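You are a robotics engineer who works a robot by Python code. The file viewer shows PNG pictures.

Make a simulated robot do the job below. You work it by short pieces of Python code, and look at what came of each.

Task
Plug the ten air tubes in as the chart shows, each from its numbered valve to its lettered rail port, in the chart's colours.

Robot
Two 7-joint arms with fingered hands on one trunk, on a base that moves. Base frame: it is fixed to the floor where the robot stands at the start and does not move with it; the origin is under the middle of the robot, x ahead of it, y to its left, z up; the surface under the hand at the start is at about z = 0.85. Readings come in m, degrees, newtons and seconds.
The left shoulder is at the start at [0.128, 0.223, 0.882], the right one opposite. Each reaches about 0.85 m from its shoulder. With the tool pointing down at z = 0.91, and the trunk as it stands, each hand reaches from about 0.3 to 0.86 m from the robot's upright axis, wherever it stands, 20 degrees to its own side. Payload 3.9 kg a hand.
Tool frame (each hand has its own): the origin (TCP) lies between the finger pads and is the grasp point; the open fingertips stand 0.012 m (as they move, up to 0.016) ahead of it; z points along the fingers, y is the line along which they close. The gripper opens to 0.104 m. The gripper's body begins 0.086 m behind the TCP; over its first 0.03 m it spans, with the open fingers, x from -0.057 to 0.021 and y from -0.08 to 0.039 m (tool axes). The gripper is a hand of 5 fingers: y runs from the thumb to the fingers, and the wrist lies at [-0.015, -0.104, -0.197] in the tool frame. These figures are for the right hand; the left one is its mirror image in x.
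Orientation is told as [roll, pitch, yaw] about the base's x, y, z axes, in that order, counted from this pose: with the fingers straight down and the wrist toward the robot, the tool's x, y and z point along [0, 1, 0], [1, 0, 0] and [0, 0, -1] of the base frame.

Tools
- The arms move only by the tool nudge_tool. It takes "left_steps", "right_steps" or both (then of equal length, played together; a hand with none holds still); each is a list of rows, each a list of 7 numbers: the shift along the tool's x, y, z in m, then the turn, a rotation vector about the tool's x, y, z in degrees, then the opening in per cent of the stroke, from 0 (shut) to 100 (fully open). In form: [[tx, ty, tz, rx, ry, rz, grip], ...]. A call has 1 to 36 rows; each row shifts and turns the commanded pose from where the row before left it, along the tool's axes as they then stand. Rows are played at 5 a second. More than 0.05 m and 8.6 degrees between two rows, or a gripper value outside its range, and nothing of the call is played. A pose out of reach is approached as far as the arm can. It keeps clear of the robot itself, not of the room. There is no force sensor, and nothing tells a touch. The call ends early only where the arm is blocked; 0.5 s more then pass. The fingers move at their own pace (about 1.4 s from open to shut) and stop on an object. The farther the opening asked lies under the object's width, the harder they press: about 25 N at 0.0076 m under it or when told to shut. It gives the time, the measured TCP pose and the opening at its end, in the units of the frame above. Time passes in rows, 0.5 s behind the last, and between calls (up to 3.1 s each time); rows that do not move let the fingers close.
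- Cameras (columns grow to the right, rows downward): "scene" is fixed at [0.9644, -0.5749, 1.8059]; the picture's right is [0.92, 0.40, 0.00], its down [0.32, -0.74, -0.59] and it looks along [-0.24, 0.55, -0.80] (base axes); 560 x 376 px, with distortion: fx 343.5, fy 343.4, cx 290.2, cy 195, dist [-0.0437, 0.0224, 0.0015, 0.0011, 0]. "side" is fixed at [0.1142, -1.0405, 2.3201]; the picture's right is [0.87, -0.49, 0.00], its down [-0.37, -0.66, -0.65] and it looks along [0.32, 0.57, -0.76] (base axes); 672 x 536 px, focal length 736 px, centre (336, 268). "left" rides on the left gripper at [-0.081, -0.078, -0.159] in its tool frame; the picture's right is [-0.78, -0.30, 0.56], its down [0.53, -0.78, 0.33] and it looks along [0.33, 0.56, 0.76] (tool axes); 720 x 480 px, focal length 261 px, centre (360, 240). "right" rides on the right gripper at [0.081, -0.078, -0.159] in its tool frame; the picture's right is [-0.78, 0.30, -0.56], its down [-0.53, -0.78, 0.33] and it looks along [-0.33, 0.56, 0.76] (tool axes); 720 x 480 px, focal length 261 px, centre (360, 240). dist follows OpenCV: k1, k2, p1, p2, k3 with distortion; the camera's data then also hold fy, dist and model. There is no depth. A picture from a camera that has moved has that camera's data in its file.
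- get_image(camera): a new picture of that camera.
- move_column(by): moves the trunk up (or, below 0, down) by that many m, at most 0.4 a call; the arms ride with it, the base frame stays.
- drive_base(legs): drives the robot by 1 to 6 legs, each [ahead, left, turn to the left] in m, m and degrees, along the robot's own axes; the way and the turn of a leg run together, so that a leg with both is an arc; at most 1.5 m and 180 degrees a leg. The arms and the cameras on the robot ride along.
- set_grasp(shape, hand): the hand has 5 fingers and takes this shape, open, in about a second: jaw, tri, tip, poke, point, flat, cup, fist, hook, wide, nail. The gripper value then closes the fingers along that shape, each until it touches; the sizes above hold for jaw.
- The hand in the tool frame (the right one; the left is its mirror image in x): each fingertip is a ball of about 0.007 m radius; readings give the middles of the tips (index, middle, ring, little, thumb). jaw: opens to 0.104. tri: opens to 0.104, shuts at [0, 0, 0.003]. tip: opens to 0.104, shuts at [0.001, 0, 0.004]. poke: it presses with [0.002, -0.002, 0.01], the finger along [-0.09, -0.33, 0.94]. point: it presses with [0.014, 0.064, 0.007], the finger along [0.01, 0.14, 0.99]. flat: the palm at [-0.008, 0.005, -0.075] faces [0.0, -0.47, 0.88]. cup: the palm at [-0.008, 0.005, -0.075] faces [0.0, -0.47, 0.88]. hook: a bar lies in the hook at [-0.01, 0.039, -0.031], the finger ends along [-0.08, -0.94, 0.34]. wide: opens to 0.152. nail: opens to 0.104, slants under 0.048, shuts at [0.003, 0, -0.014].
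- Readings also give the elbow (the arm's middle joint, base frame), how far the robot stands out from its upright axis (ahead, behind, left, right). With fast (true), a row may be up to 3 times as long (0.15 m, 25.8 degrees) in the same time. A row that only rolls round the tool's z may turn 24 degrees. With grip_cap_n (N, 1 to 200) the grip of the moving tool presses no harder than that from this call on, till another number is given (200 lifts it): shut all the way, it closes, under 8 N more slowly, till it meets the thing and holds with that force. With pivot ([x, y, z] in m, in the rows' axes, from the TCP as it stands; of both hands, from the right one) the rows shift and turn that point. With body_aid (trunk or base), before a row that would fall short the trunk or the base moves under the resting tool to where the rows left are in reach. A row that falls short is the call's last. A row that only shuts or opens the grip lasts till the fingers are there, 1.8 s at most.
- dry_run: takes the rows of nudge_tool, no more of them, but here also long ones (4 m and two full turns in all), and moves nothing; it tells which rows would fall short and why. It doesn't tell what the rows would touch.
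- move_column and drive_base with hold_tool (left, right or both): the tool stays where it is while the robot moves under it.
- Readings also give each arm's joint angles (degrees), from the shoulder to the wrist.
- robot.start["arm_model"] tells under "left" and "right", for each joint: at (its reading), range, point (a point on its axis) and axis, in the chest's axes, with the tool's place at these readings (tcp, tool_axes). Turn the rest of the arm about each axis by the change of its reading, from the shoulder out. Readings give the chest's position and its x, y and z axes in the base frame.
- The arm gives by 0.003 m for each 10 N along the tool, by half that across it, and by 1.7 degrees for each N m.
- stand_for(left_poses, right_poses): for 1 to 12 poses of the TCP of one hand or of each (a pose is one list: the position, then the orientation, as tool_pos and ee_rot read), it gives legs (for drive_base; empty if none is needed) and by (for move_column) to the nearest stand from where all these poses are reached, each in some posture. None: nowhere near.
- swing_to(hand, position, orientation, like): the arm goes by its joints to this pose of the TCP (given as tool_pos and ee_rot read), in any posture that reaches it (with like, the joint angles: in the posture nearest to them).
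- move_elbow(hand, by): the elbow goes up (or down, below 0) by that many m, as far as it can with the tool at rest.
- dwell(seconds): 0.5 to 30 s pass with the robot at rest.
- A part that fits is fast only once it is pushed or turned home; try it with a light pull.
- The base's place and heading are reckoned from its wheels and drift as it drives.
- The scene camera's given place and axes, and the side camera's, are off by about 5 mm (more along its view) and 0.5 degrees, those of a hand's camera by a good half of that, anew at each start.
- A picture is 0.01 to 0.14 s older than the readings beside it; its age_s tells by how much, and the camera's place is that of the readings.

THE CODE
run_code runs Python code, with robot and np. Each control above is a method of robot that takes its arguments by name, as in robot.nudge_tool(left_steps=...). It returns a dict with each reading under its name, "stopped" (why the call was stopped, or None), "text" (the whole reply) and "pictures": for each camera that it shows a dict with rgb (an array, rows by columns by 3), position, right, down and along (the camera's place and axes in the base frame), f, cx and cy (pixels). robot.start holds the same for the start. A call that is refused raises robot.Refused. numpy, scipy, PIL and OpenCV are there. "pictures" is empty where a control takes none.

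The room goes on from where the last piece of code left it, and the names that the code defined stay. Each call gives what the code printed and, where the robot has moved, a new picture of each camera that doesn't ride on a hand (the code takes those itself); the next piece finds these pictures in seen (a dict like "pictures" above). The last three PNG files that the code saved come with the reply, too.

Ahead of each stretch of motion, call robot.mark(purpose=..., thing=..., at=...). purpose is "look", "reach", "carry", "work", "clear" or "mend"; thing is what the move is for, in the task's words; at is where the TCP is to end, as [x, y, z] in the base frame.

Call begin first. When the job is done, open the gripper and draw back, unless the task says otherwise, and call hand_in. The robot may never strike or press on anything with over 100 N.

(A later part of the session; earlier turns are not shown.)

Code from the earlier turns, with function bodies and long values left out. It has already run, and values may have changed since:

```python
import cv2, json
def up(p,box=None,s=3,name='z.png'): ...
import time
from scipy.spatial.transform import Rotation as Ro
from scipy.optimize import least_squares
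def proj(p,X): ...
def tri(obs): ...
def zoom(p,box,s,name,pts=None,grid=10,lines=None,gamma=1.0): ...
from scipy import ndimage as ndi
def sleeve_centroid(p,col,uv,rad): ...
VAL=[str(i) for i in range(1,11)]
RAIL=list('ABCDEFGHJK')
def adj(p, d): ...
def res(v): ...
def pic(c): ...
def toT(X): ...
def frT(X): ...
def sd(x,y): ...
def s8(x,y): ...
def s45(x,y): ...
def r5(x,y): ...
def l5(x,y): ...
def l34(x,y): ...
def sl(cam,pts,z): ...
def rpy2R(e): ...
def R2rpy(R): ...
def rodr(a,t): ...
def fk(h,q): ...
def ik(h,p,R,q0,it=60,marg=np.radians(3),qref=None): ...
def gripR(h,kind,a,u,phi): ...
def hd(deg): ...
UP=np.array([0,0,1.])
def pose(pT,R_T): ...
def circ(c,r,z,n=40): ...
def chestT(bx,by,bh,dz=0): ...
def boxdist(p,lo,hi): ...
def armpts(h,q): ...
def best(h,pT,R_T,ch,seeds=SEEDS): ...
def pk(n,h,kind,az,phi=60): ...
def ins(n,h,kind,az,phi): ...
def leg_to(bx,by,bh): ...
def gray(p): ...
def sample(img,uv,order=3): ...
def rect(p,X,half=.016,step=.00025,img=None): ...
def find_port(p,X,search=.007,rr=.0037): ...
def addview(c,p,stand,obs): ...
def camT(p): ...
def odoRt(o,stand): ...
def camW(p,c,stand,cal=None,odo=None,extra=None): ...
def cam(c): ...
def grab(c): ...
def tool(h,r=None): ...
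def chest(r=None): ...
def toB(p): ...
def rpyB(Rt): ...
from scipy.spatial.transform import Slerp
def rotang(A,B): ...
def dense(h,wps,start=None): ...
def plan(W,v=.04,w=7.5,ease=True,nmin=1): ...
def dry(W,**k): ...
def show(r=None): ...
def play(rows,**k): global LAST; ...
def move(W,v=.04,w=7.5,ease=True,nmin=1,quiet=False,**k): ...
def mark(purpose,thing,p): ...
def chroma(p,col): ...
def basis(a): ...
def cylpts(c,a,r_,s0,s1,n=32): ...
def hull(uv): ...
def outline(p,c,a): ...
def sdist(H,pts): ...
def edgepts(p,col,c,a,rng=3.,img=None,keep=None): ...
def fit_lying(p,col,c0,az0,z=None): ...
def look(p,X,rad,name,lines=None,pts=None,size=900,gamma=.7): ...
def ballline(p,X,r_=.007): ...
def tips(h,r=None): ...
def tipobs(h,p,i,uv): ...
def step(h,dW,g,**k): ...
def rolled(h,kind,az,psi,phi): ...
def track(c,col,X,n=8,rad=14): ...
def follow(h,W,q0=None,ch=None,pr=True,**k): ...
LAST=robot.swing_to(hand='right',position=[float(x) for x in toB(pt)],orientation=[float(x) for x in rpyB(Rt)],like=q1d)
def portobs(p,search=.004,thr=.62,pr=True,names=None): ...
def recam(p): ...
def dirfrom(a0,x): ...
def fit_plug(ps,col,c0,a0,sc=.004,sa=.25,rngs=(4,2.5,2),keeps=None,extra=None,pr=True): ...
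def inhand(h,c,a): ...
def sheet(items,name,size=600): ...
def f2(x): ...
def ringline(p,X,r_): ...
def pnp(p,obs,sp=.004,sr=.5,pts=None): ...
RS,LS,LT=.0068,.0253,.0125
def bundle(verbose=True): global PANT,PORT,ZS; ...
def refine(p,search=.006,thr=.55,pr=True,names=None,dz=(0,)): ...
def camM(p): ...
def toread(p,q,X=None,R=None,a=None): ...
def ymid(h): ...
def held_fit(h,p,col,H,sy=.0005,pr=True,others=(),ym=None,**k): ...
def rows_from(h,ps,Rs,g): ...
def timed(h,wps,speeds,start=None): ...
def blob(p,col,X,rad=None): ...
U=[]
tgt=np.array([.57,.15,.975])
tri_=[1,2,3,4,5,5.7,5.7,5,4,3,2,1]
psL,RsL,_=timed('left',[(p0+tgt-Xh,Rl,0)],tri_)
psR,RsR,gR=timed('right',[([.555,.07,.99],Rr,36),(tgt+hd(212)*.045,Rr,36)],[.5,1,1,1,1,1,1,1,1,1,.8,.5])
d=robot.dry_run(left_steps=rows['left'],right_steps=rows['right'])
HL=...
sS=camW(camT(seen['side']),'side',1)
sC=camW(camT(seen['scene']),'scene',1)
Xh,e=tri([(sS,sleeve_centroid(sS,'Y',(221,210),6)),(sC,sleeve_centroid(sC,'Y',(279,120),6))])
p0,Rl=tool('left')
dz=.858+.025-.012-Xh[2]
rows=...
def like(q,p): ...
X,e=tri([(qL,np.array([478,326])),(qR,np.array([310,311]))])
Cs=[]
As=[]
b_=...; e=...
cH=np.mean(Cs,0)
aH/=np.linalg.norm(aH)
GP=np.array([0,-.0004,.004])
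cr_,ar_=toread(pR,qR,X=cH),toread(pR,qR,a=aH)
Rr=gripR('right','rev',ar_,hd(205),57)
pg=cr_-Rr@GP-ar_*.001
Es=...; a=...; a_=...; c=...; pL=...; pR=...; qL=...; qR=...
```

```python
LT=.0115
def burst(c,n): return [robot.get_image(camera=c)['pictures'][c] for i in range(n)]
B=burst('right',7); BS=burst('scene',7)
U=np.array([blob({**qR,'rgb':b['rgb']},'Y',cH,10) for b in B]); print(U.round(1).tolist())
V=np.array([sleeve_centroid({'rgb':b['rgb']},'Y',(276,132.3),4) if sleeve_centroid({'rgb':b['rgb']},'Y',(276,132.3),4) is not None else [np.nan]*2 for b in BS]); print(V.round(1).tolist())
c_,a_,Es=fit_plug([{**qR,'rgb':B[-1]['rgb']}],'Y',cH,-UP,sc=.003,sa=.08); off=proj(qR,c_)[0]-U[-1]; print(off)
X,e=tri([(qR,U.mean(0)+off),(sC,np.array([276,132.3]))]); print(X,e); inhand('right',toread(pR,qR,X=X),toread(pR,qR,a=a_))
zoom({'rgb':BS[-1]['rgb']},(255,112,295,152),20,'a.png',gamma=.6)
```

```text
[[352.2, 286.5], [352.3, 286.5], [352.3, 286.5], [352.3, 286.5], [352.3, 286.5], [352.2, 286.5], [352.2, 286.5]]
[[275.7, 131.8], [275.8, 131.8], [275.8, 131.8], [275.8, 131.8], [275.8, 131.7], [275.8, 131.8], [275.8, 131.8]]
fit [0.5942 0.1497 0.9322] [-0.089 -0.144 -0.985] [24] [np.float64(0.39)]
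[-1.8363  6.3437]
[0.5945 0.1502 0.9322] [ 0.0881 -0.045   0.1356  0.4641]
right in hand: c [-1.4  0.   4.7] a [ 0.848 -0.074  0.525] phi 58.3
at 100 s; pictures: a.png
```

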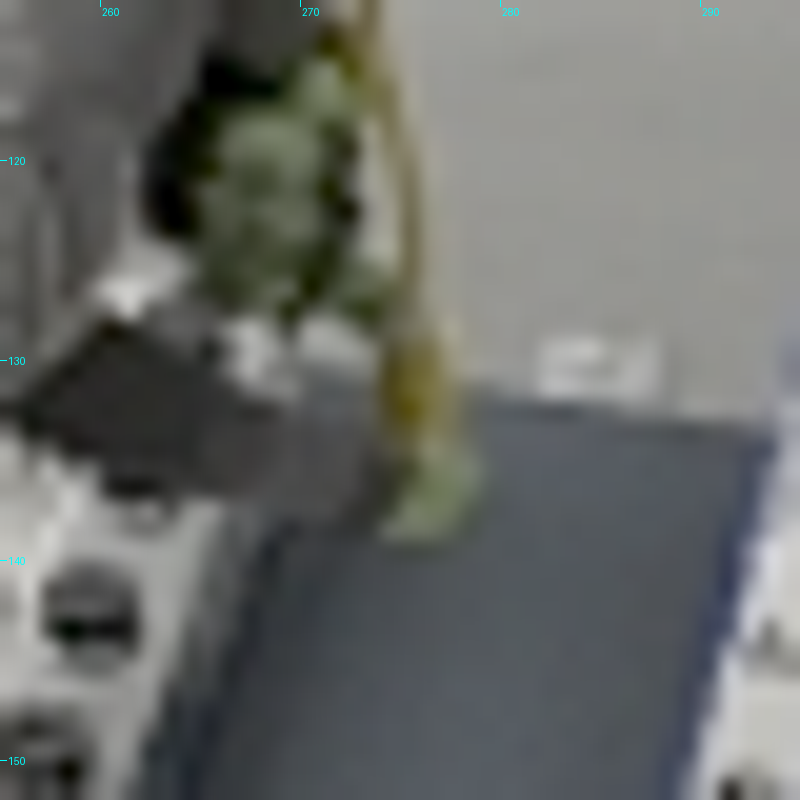

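```python
X,e=tri([(qR,np.array([351.5,291.3])),(sC,np.array([275.9,132.0]))]); ct,_=inhand('right',toread(pR,qR,X=X),toread(pR,qR,a=aH))
aT=np.array([.85,0,.527]); d=ct-GP-aT*.001; print(d*1e3)
play({'right':[[*map(float,d),0,0,0,22],[0,0,0,0,0,0,0]]},grip_cap_n=12); show(); print(LAST['right_fingertips'][0],LAST['right_fingertips'][4])
pR=grab('right'); c,a,Es,HR=held_fit('right',pR,'Y',(GP+aT*.001,aT),rngs=(5,3,2))
T=tips('right'); sheet([(pR,c,40,outline(pR,c,a)+[ballline(pR,T[0]),ballline(pR,T[4])],Es[0])],'a.png',900)
```

```text
right in hand: c [-1.6  1.4  4.4] a [0.839 0.002 0.544] phi 57.0
[-2.4794  1.8335 -0.1033]
left: p [0.6031 0.1606 1.2882] open 0.0 q [115.7, 19.3, -74.2, 68.6, 114.2, -83.6, -10.8] elbow [0.329 0.393 1.332]
right: p [0.5889 0.1497 0.938 ] open 0.0071 q [86.3, 36.9, -107.6, 119.6, 18.2, -36.2, 8.4] elbow [ 0.561 -0.287  1.166]
t 102.2 stopped None chest z 1.1975
[0.0014, 0.0089, 0.0045] [-0.0002, -0.0128, 0.0032]
fit [0.593  0.1509 0.9324] [-0.114 -0.135 -0.984] [70] [np.float64(0.38)]
right in hand: c [ 1.6 -0.6  6.8] a [ 0.859 -0.055  0.509] phi 59.3
at 102 s; pictures: scene, side, a.png
```

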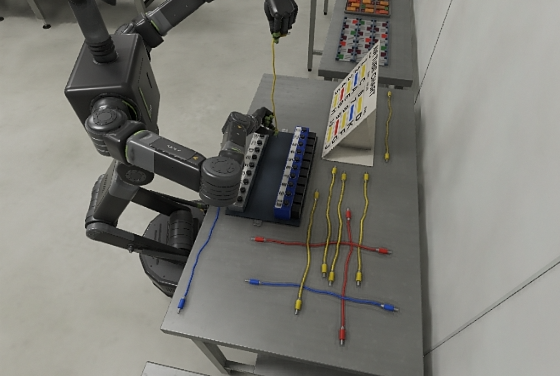

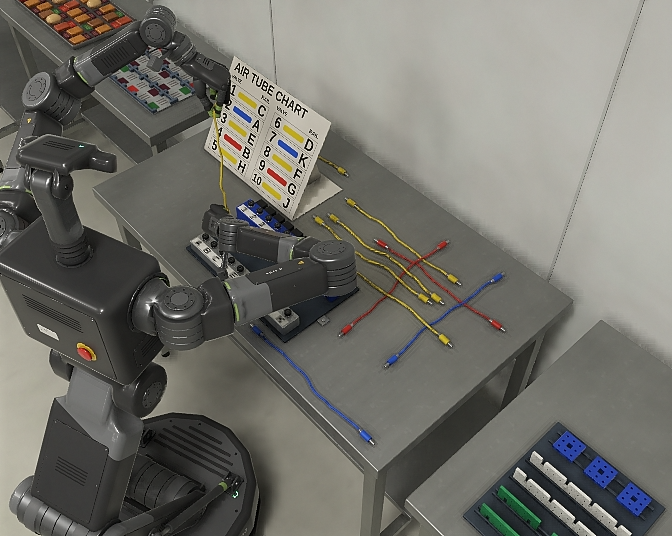

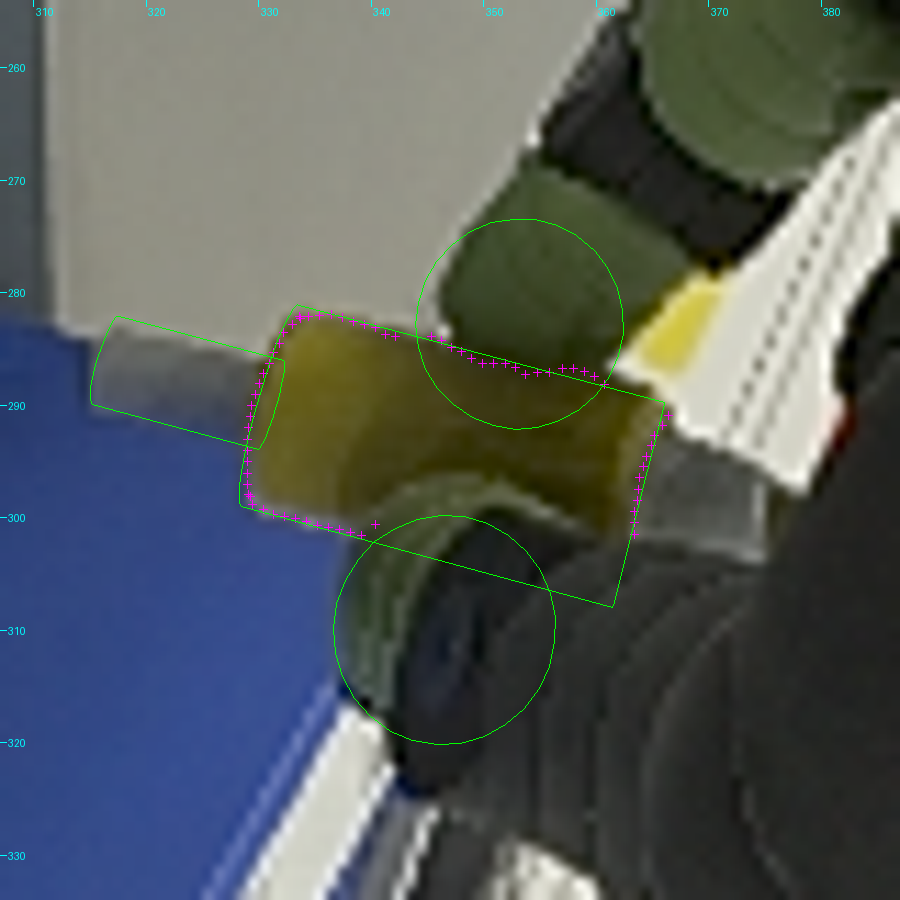

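```python
CT={}
for h in('left','right'):
    p=grab(h); pt,Rt=tool(h); CT[h]=(Rt.T@(p['position']-pt),Rt.T@camM(p))
def vcam(h,pt,Rt):
    M=Rt@CT[h][1]; return dict(position=pt+Rt@CT[h][0],right=M[:,0],down=M[:,1],along=M[:,2],f=260.9,cx=360.,cy=240.)
ch=chest()
for pos,az,psi in [((.66,.22,1.08),60,70),((.66,.22,1.05),45,70),((.65,.24,1.03),50,80),((.66,.25,1.02),40,85)]:
    Rt=rolled('left','pen',az,psi,60); v=vcam('left',np.array(pos),Rt); d=v['position']-PORT['C']
    print(pos,az,psi,proj(v,PORT['C']).round(),'dist',np.linalg.norm(d).round(3),'az',np.degrees(np.arctan2(d[1],d[0])).round(),'el',np.degrees(np.arcsin(d[2]/np.linalg.norm(d))).round(),best('left',np.array(pos),Rt,ch,seeds=[np.radians(LAST['left_joint angles'])]))
```

```text
(0.66, 0.22, 1.08) 60 70 [[476. 362.]] dist 0.398 az 66.0 el 61.0 (1.0, array([ 87.,  24., -75.,  55., 125., -73., -10.]), np.float64(0.167), np.float64(0.242), np.float64(0.578))
(0.66, 0.22, 1.05) 45 70 [[475. 322.]] dist 0.381 az 62.0 el 57.0 (1.0, array([ 87.,  10., -75.,  28., 128., -90., -32.]), np.float64(0.141), np.float64(0.233), np.float64(0.621))
(0.65, 0.24, 1.03) 50 80 [[458. 322.]] dist 0.379 az 66.0 el 50.0 (1.0, array([ 84.,  12., -74.,  24., 133., -93., -30.]), np.float64(0.143), np.float64(0.2), np.float64(0.625))
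(0.66, 0.25, 1.02) 40 85 [[447. 303.]] dist 0.39 az 61.0 el 44.0 None
at 102 s; pictures: none, as the robot has not moved
```

```python
TIP=LS/2+LT
def tool_for(h,H,tip,uaz,a=-UP):
    """tool pose that puts the held plug's tip at tip, along a, with the hand on the side uaz"""
    ct,at=H; ut=np.array([0,0,-1.])-at*(-at[2]); ut/=np.linalg.norm(ut); A=np.stack([at,ut,np.cross(at,ut)],1)
    u=hd(uaz)-a*(hd(uaz)@a); u/=np.linalg.norm(u); R=np.stack([a,u,np.cross(a,u)],1)@A.T
    return tip-R@(ct+at*TIP),R
qR,oR=refine(pR,dz=(0,-.003))
pt,Rt=tool_for('right',HR,toread(pR,qR,X=PORT['C']+UP*.006),208); p0,R0_=tool('right')
pl,Rl=tool('left'); Re=rolled('left','pen',58,82,60); Rm=Slerp([0,1],Ro.from_matrix([Rl,Re]))(.4).as_matrix()
W={'right':[((p0+pt)/2+UP*.006,Rt,0),(pt,Rt,0)],'left':[([.62,.20,1.17],Rm,0),([.645,.24,1.035],Re,0)]}
d=dry(W,v=.03)
if 'every row is in reach' in d['text']:
    mark('carry','yellow air tube to port C',pt); move(W,v=.03); show()
    pR=grab('right'); pL=grab('left'); qR,oR=refine(pR,dz=(0,-.003)); qL,oL=refine(pL)
    c,a,Es,H=held_fit('right',pR,'Y',HR); cw,aw=toread(qR,pR,X=c),toread(qR,pR,a=a)
    c2,a2,Es=fit_plug([qR,qL],'Y',cw,aw); print('tip - port',((cw+aw*TIP-PORT['C'])*1e3).round(1),((c2+a2*TIP-PORT['C'])*1e3).round(1))
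    sheet([(qR,c2+a2*.012,40,outline(qR,c2,a2)+[ringline(qR,PORT['C'],.0037)],Es[0]),(qL,c2+a2*.012,25,outline(qL,c2,a2)+[ringline(qL,PORT['C'],.0037)],Es[1])],'a.png',900); up(pL,None,2,'b.png')
```

```text
right ports ['A', 'B', 'C', 'D', 'E'] shift [ 1.  -0.8  0.5] rot [-0.12 -0.1  -0.02] rms 0.07
11 rows; every row is in reach
left fingertips at the last pose, as now bent (base frame): [[0.581, 0.371, 1.033], [0.594, 0.424, 1.064], [0.597, 0.441, 1.055], [0.599, 0.451, 1.048], [0.572, 0.376, 1.032]]
right fingertips at the last pose, as now bent (base frame): [[0.492, 0.244, 0.935], [0.467, 0.206, 0.972], [0.471, 0.202, 0.99], [0.471, 0.202, 1.002], [0.505, 0.227, 0.935]]
right 11 rows; off [0.9 1.  0.4] 0.08
left 11 rows; off [-0.7 -0.1 -1. ] 0.3
left: p [0.6443 0.2399 1.034 ] open 0.0 q [79.4, 23.3, -71.5, 46.0, 131.9, -79.9, -17.2] elbow [0.339 0.42  1.142]
right: p [0.5321 0.1202 0.9373] open 0.0071 q [69.4, 44.2, -102.2, 132.4, -7.9, -44.0, 11.7] elbow [ 0.528 -0.334  1.104]
t 105.1 stopped None chest z 1.1996
right ports ['E'] shift [ 0.1 -0.1  0.1] rot [-0.  0. -0.] rms 0.0
left ports ['3', '4', '5', '6', '7', 'A', 'B', 'E', 'F', 'G'] shift [-0.3  1.2 -1.6] rot [-0.04  0.17  0.11] rms 0.07
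fit [0.5478 0.1337 0.9307] [ 0.21   0.159 -0.965] [58] [np.float64(0.28)]
right in hand: c [-4.4  4.8 20.8] a [ 0.699 -0.004  0.716] phi 44.3
fit [0.5399 0.1241 0.932 ] [ 0.066 -0.023 -0.998] [58, 64] [np.float64(0.52), np.float64(0.9)]
tip - port [15.9 17.4  5.4] [4.3 3.5 5.8]
at 105 s; pictures: scene, side, a.png, b.png
```

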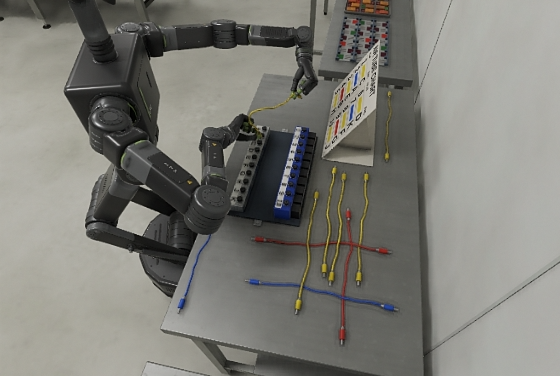

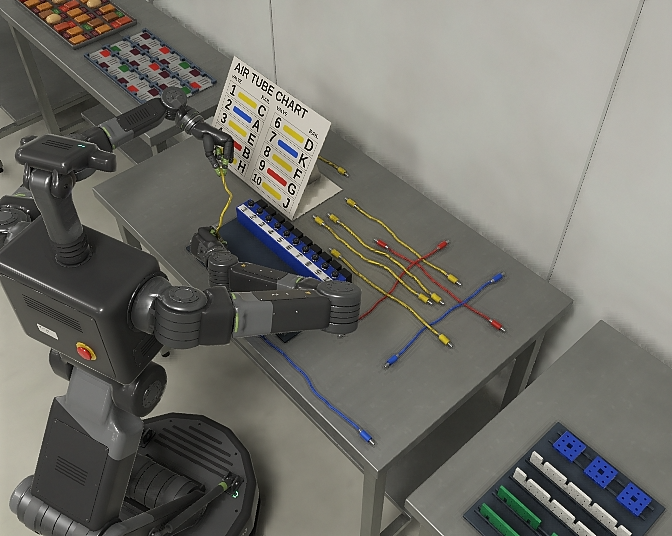

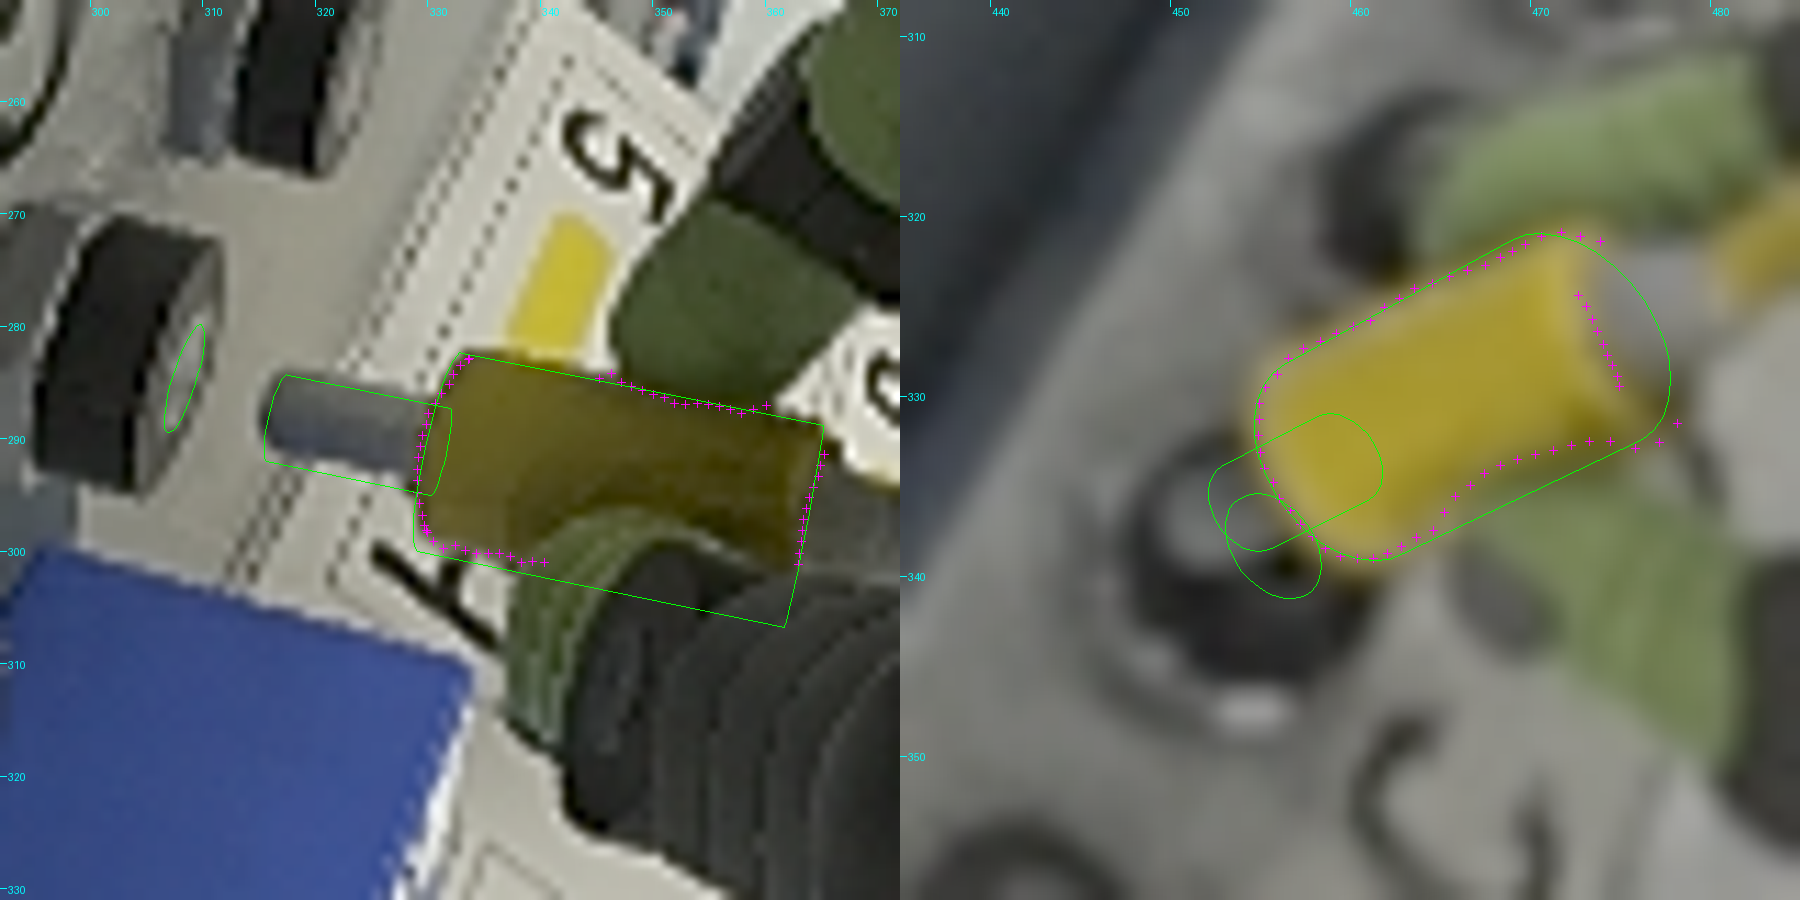

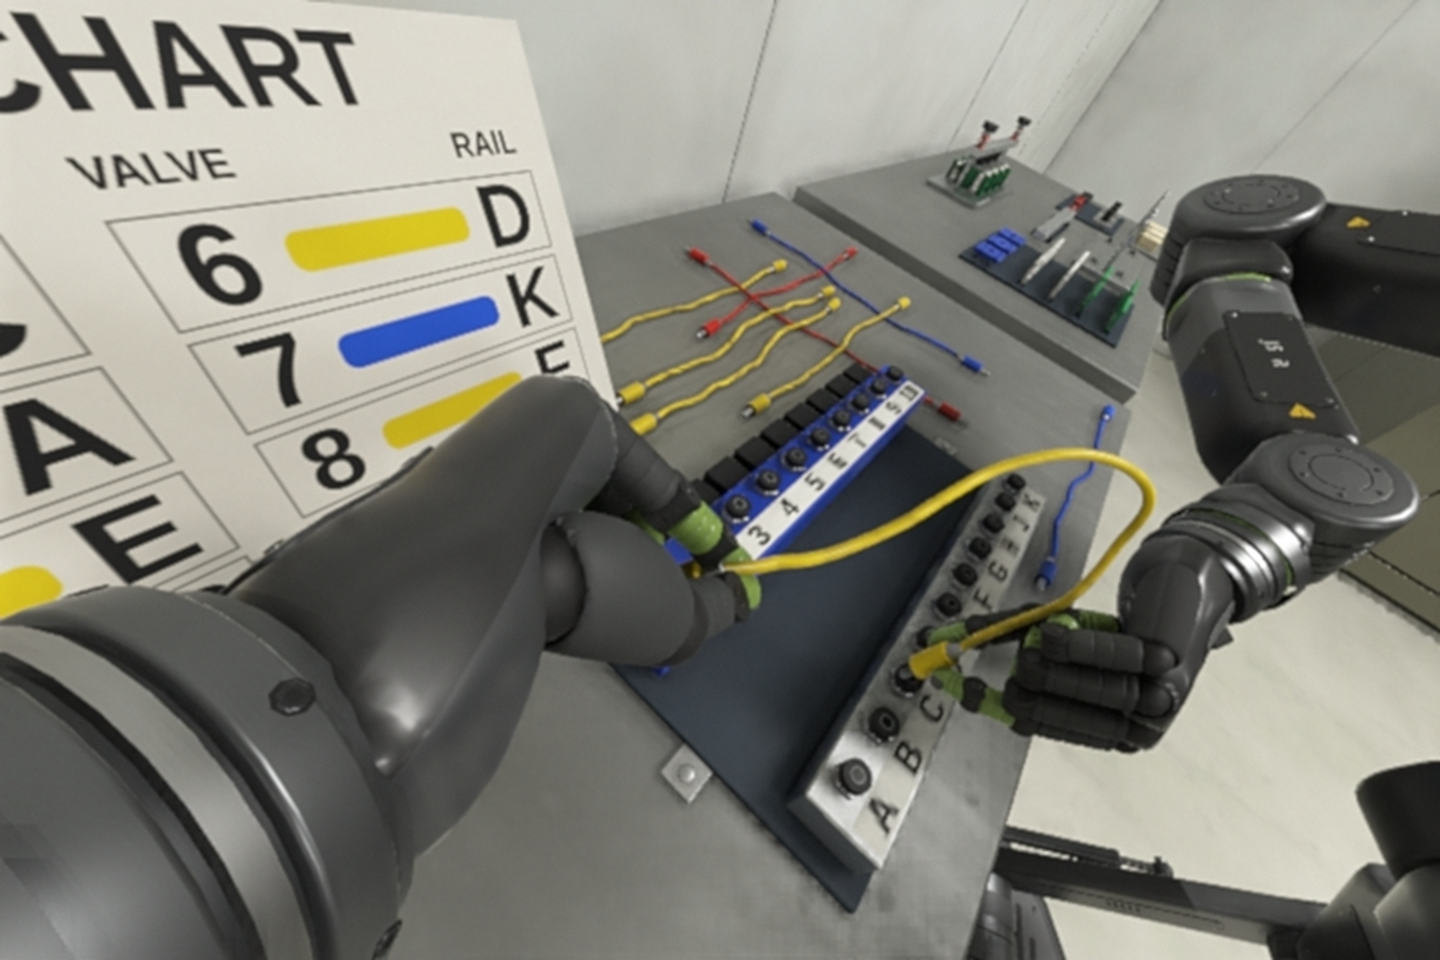

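```python
RS,LS,LT,RST,RF=.0065,.0248,.0118,.003,.0047; TIP=LS/2+LT; RC,HC=.0085,.007
def rgbf(p):
    if '_f' not in p or p['_f'][0] is not p['rgb']: p['_f']=(p['rgb'],p['rgb'].astype(np.float32))
    return p['_f'][1]
def samp3(p,uv): return cv2.remap(rgbf(p),(uv[...,0]-.5).astype(np.float32),(uv[...,1]-.5).astype(np.float32),cv2.INTER_CUBIC,borderMode=cv2.BORDER_REPLICATE)
def along(H,ds=1.):
    Hc=np.r_[H,H[:1]]; s=np.r_[0,np.cumsum(np.linalg.norm(np.diff(Hc,axis=0),axis=1))]; t=np.arange(0,s[-1],ds)
    f=lambda t:np.stack([np.interp(t%s[-1],s,Hc[:,0]),np.interp(t%s[-1],s,Hc[:,1])],1)
    B=f(t); T=f(t+.8)-f(t-.8); N=np.stack([T[:,1],-T[:,0]],1); N/=np.linalg.norm(N,axis=1)[:,None]+1e-9; N*=np.sign(((B-H.mean(0))*N).sum(1))[:,None]; return B,N
def ncol(c,col):
    r,g,b=c[...,0],c[...,1],c[...,2]; m=c.max(-1)+8
    if col=='Y': return np.minimum((r-b)/m,(r-.62*g-.38*b)/m*2.2)
    if col=='R': return (r-np.maximum(g,b))/m
    return (b-np.maximum(r,g))/m*1.2
def esearch(p,B,N,rng,test,minstr=5.):
    if not len(B): return np.zeros((0,2))
    k=8; d=np.arange(-rng-2,rng+2.01,.25); Tn=np.stack([N[:,1],-N[:,0]],1)
    pr=sum(samp3(p,B[:,None]+N[:,None]*d[None,:,None]+Tn[:,None]*t) for t in(-.5,0,.5))/3
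    g=np.linalg.norm(ndi.gaussian_filter1d(pr,1.5,axis=1,order=1),axis=2)*4; n=len(d)
    I=pr[:,:n-2*k]*.5+pr[:,2:n-2*k+2]*.5; Oo=pr[:,2*k:]*.5+pr[:,2*k-2:n-2]*.5; gm=g[:,k:n-k]
    pk=(gm>=g[:,k-1:n-k-1])&(gm>g[:,k+1:n-k+1])&(gm>minstr)&test(I,Oo)
    sc=np.where(pk,np.sqrt(gm)*np.exp(-d[k:n-k]**2/(2*(rng*.8)**2)),0); i=sc.argmax(1); r_=np.arange(len(B)); ok=sc[r_,i]>0; i=i+k
    a,b,c=g[r_,i-1],g[r_,i],g[r_,i+1]; dd=d[i]+.25*.5*(a-c)/np.minimum(a-2*b+c,-1e-6)
    Hh,Ww=p['rgb'].shape[:2]; Qq=B+N*dd[:,None]; ok&=(Qq[:,0]>2)&(Qq[:,1]>2)&(Qq[:,0]<Ww-2)&(Qq[:,1]<Hh-2)
    return Qq[ok]
def fingerballs(h,p_=None,q_=None):
    f=np.array(LAST[h+'_fingertips']); s=1 if h=='right' else -1; ty,iy=f[4,1],f[0,1]; pt,Rt=tool(h); L=[]
    for ch_ in([((0,ty,.003),.0072),((0,ty-.002,-.008),.008),((0,ty-.005,-.02),.0088),((.002*s,ty-.012,-.04),.0095)],[((0,iy,.004),.0068),((.001*s,iy+.011,-.010),.0078),((.002*s,iy+.022,-.028),.0085)]):
        for (a,ra),(b,rb) in zip(ch_[:-1],ch_[1:]):
            for t in(0,.33,.66): L.append([*(pt+Rt@(np.array(a)*(1-t)+np.array(b)*t)),ra*(1-t)+rb*t])
    L=np.array(L)
    if p_ is not None: L[:,:3]=[toread(q_,p_,X=x) for x in L[:,:3]]
    return L
def hidden(p,B,X,balls,m=.0008):
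    """are these picture points covered by a ball that is nearer than X?"""
    if balls is None or not len(B): return np.zeros(len(B),bool)
    Dr=p['along']+((B[:,0]-p['cx'])/p['f'])[:,None]*p['right']+((B[:,1]-p['cy'])/p['f'])[:,None]*p['down']; Dr/=np.linalg.norm(Dr,axis=1)[:,None]
    V=balls[:,:3]-p['position']; t=Dr@V.T; dist=np.sqrt(np.maximum((V**2).sum(1)-t**2,0))
    return ((dist<balls[:,3]+m)&(t<np.linalg.norm(X-p['position'])+.001)).any(1)
def parts(p,c,a):
    return [hull(proj(p,cylpts(c,a,RS,-LS/2,LS/2))),hull(proj(p,cylpts(c,a,RST,LS/2,LS/2+LT,20))),hull(proj(p,cylpts(c,a,RF,-LS/2,-LS/2,20)[:20]))]
def plug_edges(p,col,c,a,rng,balls=None,stem=True):
    Hs=parts(p,c,a); fer=hull(proj(p,np.r_[cylpts(c,a,RF,-LS/2,-LS/2,16),cylpts(c,a,.0036,-LS/2-.009,-LS/2-.014,16)])); out=[]
    v=c-p['position']; rear=(v@a)/np.linalg.norm(v)
    B,N=along(Hs[0]); k=~hidden(p,B,c,balls)&((sdist(fer,B)>1)|(rear<.1))
    out.append(esearch(p,B[k],N[k],rng,lambda I,Oo:(ncol(I,col)>.3)&((ncol(Oo,col)<.75*ncol(I,col))|(Oo.max(-1)>1.6*I.max(-1)))))
    B,N=along(Hs[1],.7); k=(sdist(Hs[0],B)>1.8)&~hidden(p,B,c+a*.018,balls)&stem
    out.append(esearch(p,B[k],N[k],min(rng,1.5),lambda I,Oo:ncol(I,col)<.3,8.))
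    B,N=along(Hs[2]); da=proj(p,c+a*.005)[0]-proj(p,c)[0]; k=(N@da/np.linalg.norm(da)>.05)&(rear>.45)&~hidden(p,B,c-a*.012,balls)
    out.append(esearch(p,B[k],N[k],min(rng,2),lambda I,Oo:(ncol(Oo,col)>.3)&(ncol(I,col)<.7*ncol(Oo,col))))
    return out
def fit2(ps,col,c0,a0,balls=None,sc=.005,sa=.25,rngs=(4,2,1.25),extra=None,pr=True,dims=False):
    global RS,LS,LT
    x=np.zeros(5); c0=np.array(c0,float); a0=np.array(a0,float); a0/=np.linalg.norm(a0)
    for it,rng in enumerate(rngs):
        c,a=c0+x[:3],dirfrom(a0,x[3:]); Es=[plug_edges(p,col,c,a,rng,balls,it>0 or len(rngs)==1) for p in ps]
        def f(x):
            c,a=c0+x[:3],dirfrom(a0,x[3:]); r=[]
            for p,E in zip(ps,Es):
                for H,e in zip(parts(p,c,a),E):
                    if len(e): r.append(sdist(H,e)/(.3*max(1,rng/1.5)))
            r=np.concatenate(r) if r else np.zeros(0); r=np.sign(r)*np.sqrt(np.log1p(r*r))*.7
            return np.concatenate([r,x[:3]/sc,x[3:]/sa]+([extra(c,a)] if extra else []))
        r=least_squares(f,x,x_scale=[.001]*3+[.05]*2,diff_step=None,max_nfev=25,xtol=1e-4,ftol=1e-4); x=r.x
    c,a=c0+x[:3],dirfrom(a0,x[3:])
    if pr: print('fit',c.round(4),a.round(3),[[len(e) for e in E] for E in Es],[[np.median(sdist(H,e)).round(2).item() if len(e) else None for H,e in zip(parts(p,c,a),E)] for p,E in zip(ps,Es)])
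    return c,a,[np.concatenate(E) for E in Es]
def collar_edges(p,X,rng):
    H=hull(proj(p,cylpts(X,UP,RC,-HC,0))); top=hull(proj(p,cylpts(X,UP,RC,0,0)[:32])); B,N=along(H); up_=proj(p,X+UP*.002)[0]-proj(p,X)[0]; up_/=np.linalg.norm(up_)
    k=N@up_>-.25; e1=esearch(p,B[k],N[k],rng,lambda I,Oo:(I.max(-1)<135)&(np.ptp(I,axis=-1)<22)&((Oo-I).max(-1)>12),6.)
    B,N=along(top); k=N@up_<-.6; e2=esearch(p,B[k],N[k],rng,lambda I,Oo:(Oo.max(-1)<60)&((I-Oo).min(-1)>8),5.)
    return e1,e2
def refine2(p,names,obs=None,rngs=(5,2.5,1.25),pr=True,q0=None):
    """camera pose from rings (obs) and from the collars' outlines"""
    obs=obs or {}; d=np.zeros(6); p1=q0 or p
    for rng in rngs:
        q=adj(p1,d); E={n:collar_edges(q,PORT[n],rng) for n in names if 8<proj(q,PORT[n])[0,0]<712 and 8<proj(q,PORT[n])[0,1]<472}
        def f(d):
            q=adj(p1,d); r=[]
            for n,(e1,e2) in E.items():
                Pn=proj(q,cylpts(PORT[n],UP,RC,-HC,0))
                if len(e1): r.append(sdist(hull(Pn),e1))
                if len(e2): r.append(sdist(hull(Pn[32:]),e2))
            r=np.concatenate(r)/(.3*max(1,rng/1.5)); r=np.sign(r)*np.sqrt(np.log1p(r*r))*.6
            return np.r_[r,np.concatenate([(proj(q,PORT[n])[0]-obs[n])/.15 for n in obs]+[[]]),d[:3]/.003,d[3:]/np.radians(.2)]
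        d=least_squares(f,d,x_scale=[.001]*3+[.003]*3,max_nfev=20,xtol=1e-4,ftol=1e-4).x
    q=adj(p1,d)
    if pr: print(p['cam'],'shift',((q['position']-p['position'])*1e3).round(1),'rot',(d[3:]*57.3).round(2),{n:(len(e[0]),np.median(sdist(hull(proj(q,cylpts(PORT[n],UP,RC,-HC,0))),e[0])).round(2).item() if len(e[0]) else None,len(e[1])) for n,e in E.items()})
    return q,np.concatenate([np.concatenate(e) for e in E.values()])
def collarlines(p,X): H=hull(proj(p,cylpts(X,UP,RC,-HC,0))); return [np.r_[H,H[:1]],ringline(p,X,RC),ringline(p,X,.0037)]
t0=time.time()
qR,EC=refine2(pR,list('BCDE'),oR); bl=fingerballs('right',pR,qR)
c2,a2,Es=fit2([qR,qL],'Y',c2,a2,bl); print('tip - port',((c2+a2*TIP-PORT['C'])*1e3).round(1),time.time()-t0); inhand('right',toread(pR,qR,X=c2),toread(pR,qR,a=a2))
sheet([(qR,c2+a2*.016,42,outline(qR,c2,a2)+collarlines(qR,PORT['C']),np.r_[Es[0],EC]),(qL,c2+a2*.012,22,outline(qL,c2,a2)+collarlines(qL,PORT['C']),Es[1])],'a.png',950)
look(qR,PORT['D'],110,'b.png',lines=sum([collarlines(qR,PORT[n]) for n in 'BCDE'],[]),pts=EC,size=1200)
```

```text
right shift [2.6 0.5 0.1] rot [0.14 0.09 0.49] {'B': (36, 0.16, 18), 'C': (42, 0.13, 22), 'D': (49, 0.27, 28), 'E': (72, 0.17, 40)}
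fit [0.5397 0.1236 0.9319] [ 0.163  0.109 -0.981] [[54, 41, 0], [40, 16, 5]] [[0.06, 0.05, None], [0.41, 0.59, -1.13]]
tip - port [6.6 6.2 6. ] 0.3146941661834717
right in hand: c [ 1.5 -0.5  7.9] a [ 0.741 -0.037  0.671] phi 47.8
at 105 s; pictures: a.png, b.png
```

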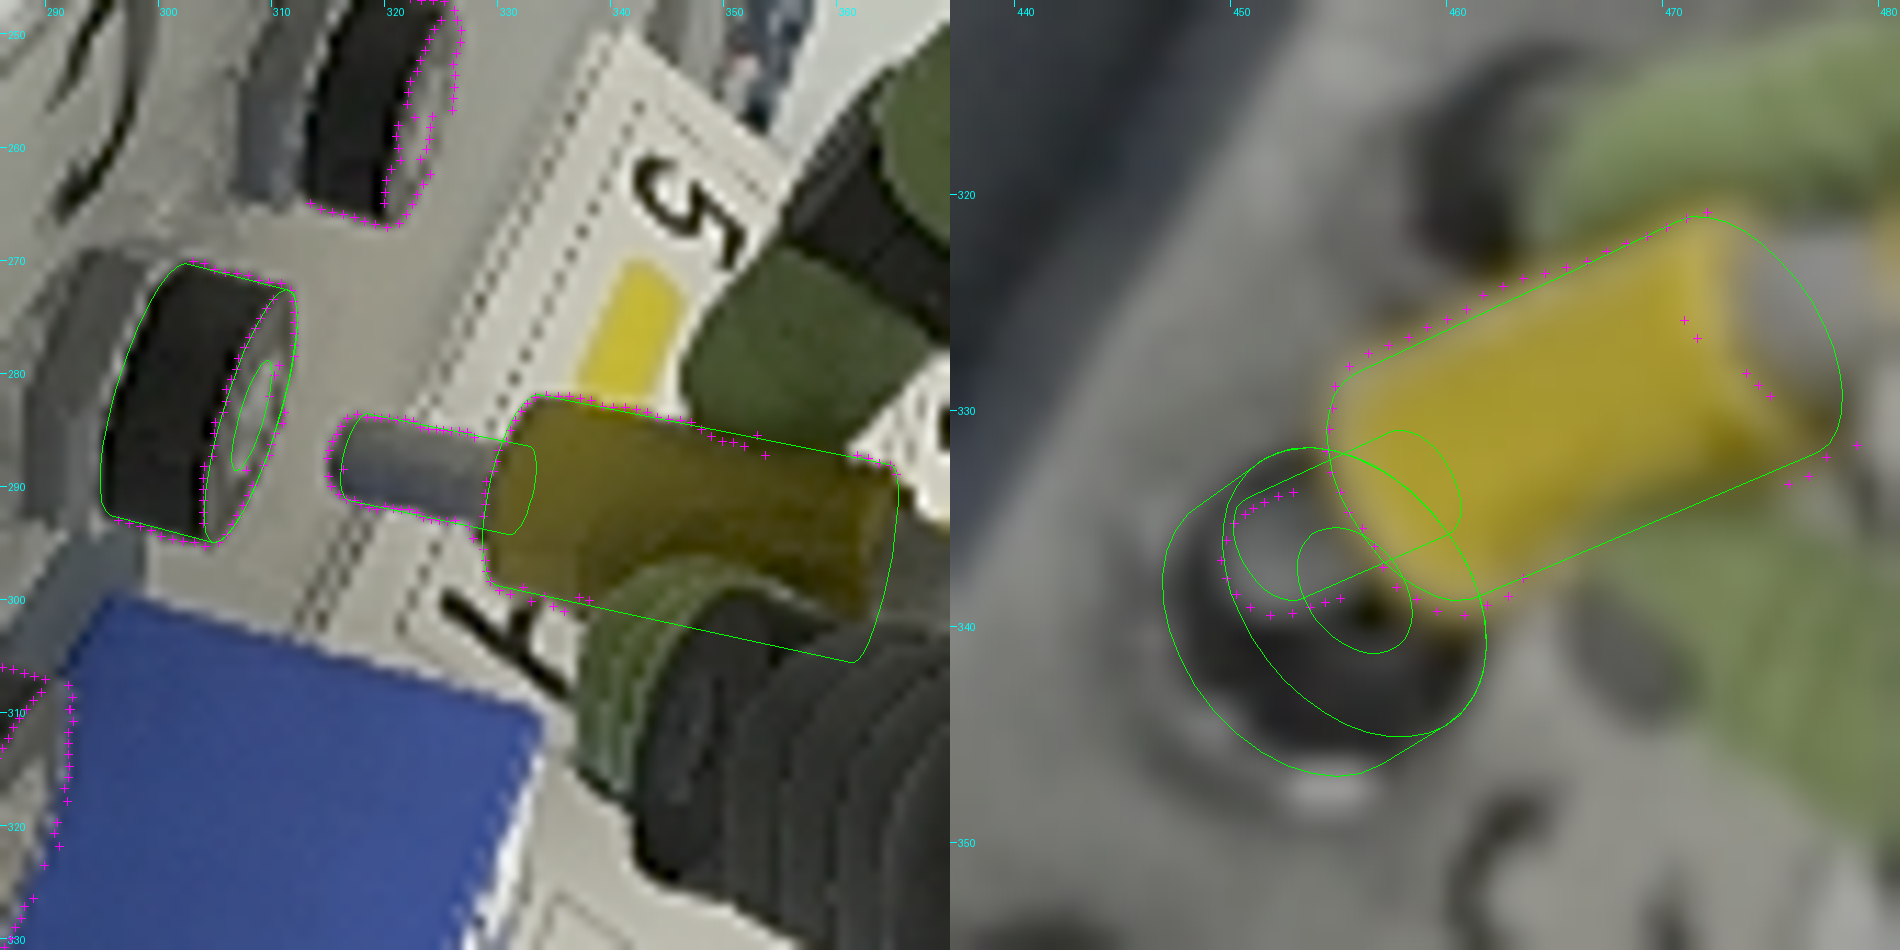

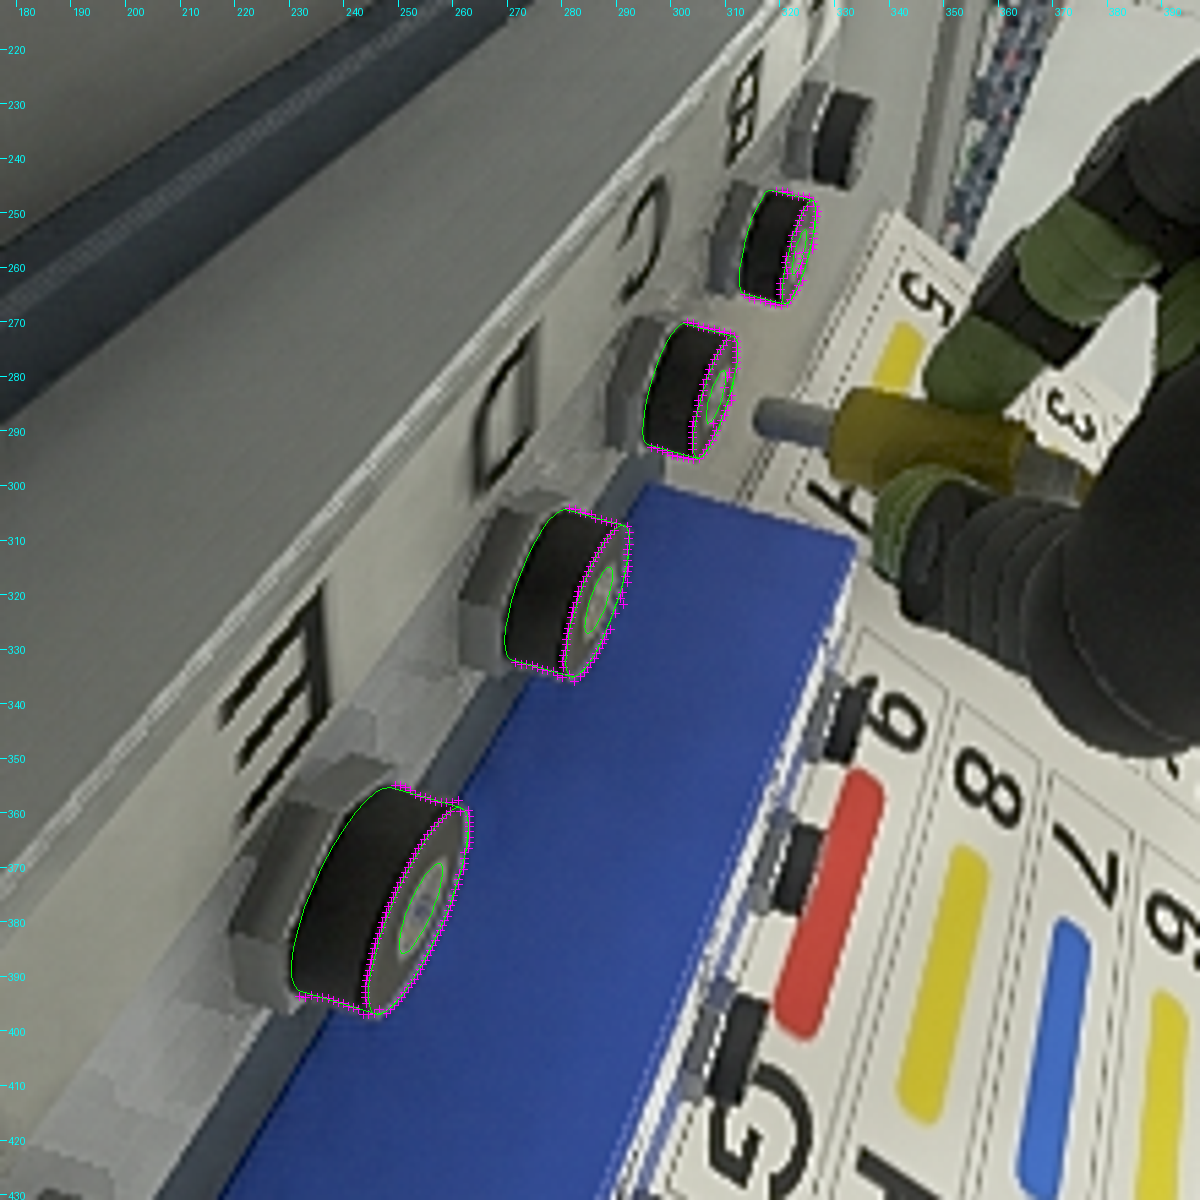

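```python
LT=.0125; TIP=LS/2+LT
c2,a2,Es=fit2([qR,qL],'Y',c2,a2,bl,rngs=(2,1.25)); print('tip - port',((c2+a2*TIP-PORT['C'])*1e3).round(1))
def near(n,k=2):
    L=VAL if n in VAL else RAIL; i=L.index(n); return [m for m in L[max(0,i-k):i+k+1]]
USED=set()
def measure(h,col,port,c0,a0,name='a.png',rngs=(4,2,1.25),extra_cams=(),show_=True):
    """both hand cameras, each set by the ports; returns the plug in the world and in the hand"""
    o='left' if h=='right' else 'right'; p1,p2=grab(h),grab(o); Q=[];EE=[]
    for p in(p1,p2):
        q,ob=refine(p,dz=(0,-.003),pr=False,names=[n for n in VAL+RAIL if n not in USED and n!=port]); d=PORT[port]-p['position']
        if len(ob)<6 or abs(d[2])/np.linalg.norm(d)<.45:
            q,E=refine2(p,[n for n in near(port) if n not in USED],ob,q0=q if len(ob)>=2 else None,pr=False)
        else: E=np.zeros((0,2))
        Q.append(q); EE.append(E)
    bl=fingerballs(h,p1,Q[0]); c,a,Es=fit2(Q,col,toread(Q[0],p1,X=c0),toread(Q[0],p1,a=a0),bl,rngs=rngs)
    H=inhand(h,toread(p1,Q[0],X=c),toread(p1,Q[0],a=a)); err=c+a*TIP-PORT[port]
    print('tip - port',(err*1e3).round(1),'tilt',np.degrees(np.arccos(-a[2])).round(1),'cam shifts',[((q['position']-p['position'])*1e3).round(1).tolist() for p,q in zip((p1,p2),Q)],'open',LAST[h+'_opening'])
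    if show_: sheet([(q,c+a*.014,.034*q['f']/((c-q['position'])@q['along']),outline(q,c,a)+collarlines(q,PORT[port]),np.r_[E,F]) for q,E,F in zip(Q,Es,EE)],name,800)
    return dict(c=c,a=a,H=H,err=err,p=p1,q=Q[0],Q=Q)
def held(h,H): p,R=tool(h); return p+R@H[0],R@H[1]
HR=inhand('right',toread(pR,qR,X=c2),toread(pR,qR,a=a2))
pt,Rt=tool_for('right',HR,toread(pR,qR,X=PORT['C']+UP*.003),208,a=toread(pR,qR,a=-UP))
move({'right':[(pt,Rt,0)]},v=.01,w=4)
M=measure('right','Y','C',*held('right',HR))
```

```text
fit [0.5394 0.1232 0.932 ] [ 0.241  0.201 -0.95 ] [[57, 40, 0], [40, 20, 10]] [[0.1, -0.04, None], [0.34, 0.53, -0.18]]
tip - port [8.3 8.1 6.2]
right in hand: c [ 1.6 -0.7  7.4] a [0.66  0.014 0.751] phi 41.3
right 6 rows; off [-1.3 -0.6  0.9] 0.11
fit [0.537  0.1193 0.9299] [-0.048 -0.058 -0.997] [[43, 43, 0], [34, 11, 12]] [[0.03, 0.04, None], [0.34, 0.15, -0.23]]
right in hand: c [0.1 0.6 9.8] a [ 0.714 -0.008  0.7  ] phi 45.6
tip - port [-1.3 -2.2  3. ] tilt 4.3 cam shifts [[1.8, -1.8, -0.3], [-0.5, 1.5, -1.8]] open 0.0071
at 107 s; pictures: scene, side, a.png
```

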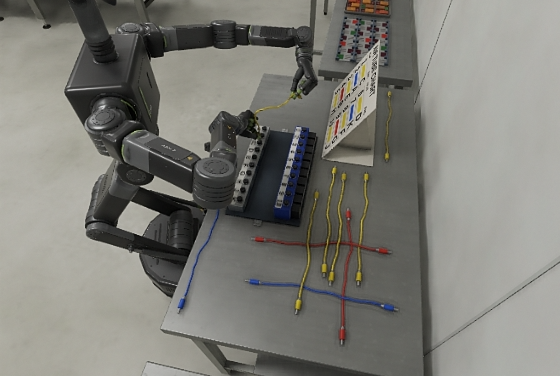

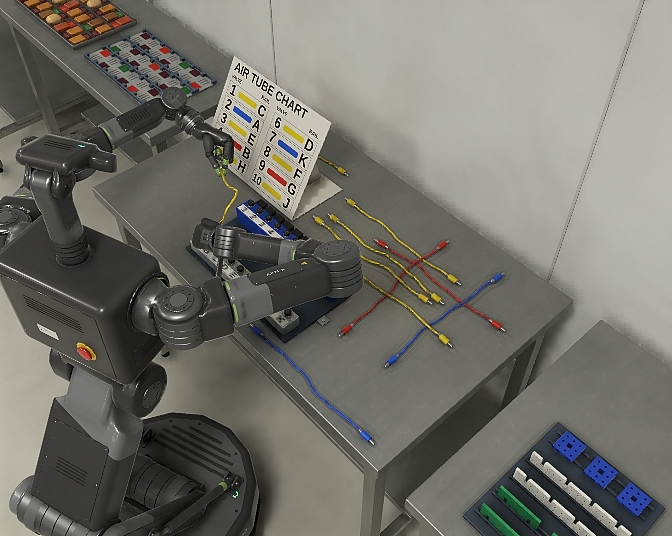

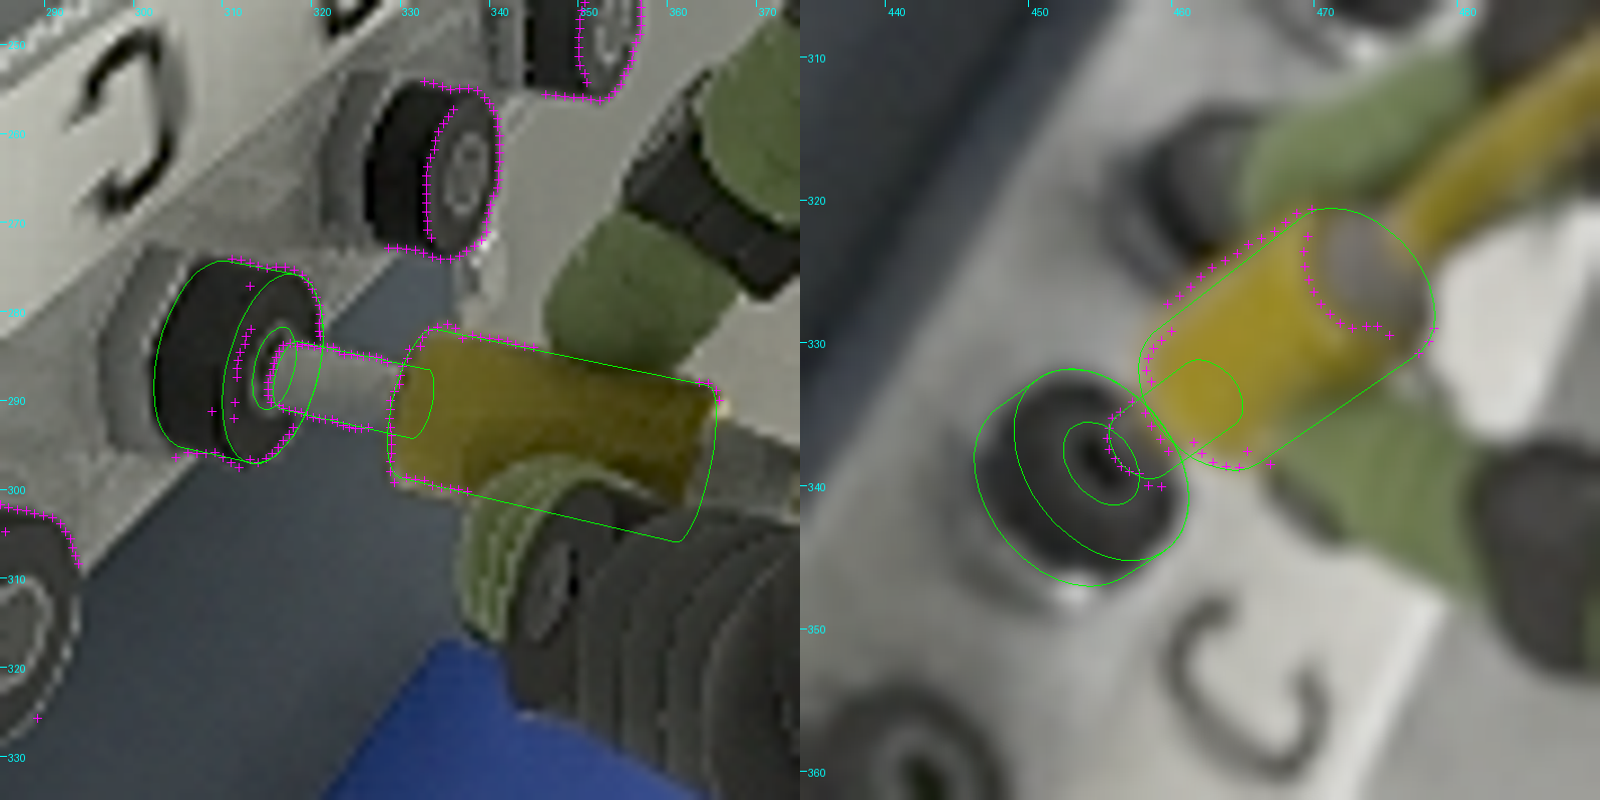

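```python
def correct(h,M,port,z,krot=1.,**k):
    """shift the held plug's tip to z over the port and set it upright"""
    p,q=M['p'],M['q']; pt,Rt=tool(h); tip=toread(p,q,X=M['c']+M['a']*TIP); tgt=toread(p,q,X=PORT[port]+UP*z)
    a=toread(p,q,a=M['a']); ax=np.cross(a,toread(p,q,a=-UP)); dR=Ro.from_rotvec(ax*krot).as_matrix()
    return (tgt+dR@(pt-tip),dR@Rt,0)
move({'right':[correct('right',M,'C',.0012,.7)]},v=.003,w=3,nmin=2)
M=measure('right','Y','C',*held('right',M['H']))
```

```text
right 2 rows; off [ 1.   0.5 -0.7] 0.41
fit [0.5376 0.1211 0.9275] [-0.006  0.028 -1.   ] [[43, 33, 0], [35, 12, 10]] [[0.16, 0.13, None], [0.21, 0.26, -0.27]]
right in hand: c [0.3 0.6 9.5] a [0.693 0.018 0.721] phi 43.9
tip - port [0.4 1.7 0.5] tilt 1.6 cam shifts [[1.1, -1.5, -0.5], [-0.3, 1.4, -2.0]] open 0.0071
at 108 s; pictures: scene, side, a.png
```

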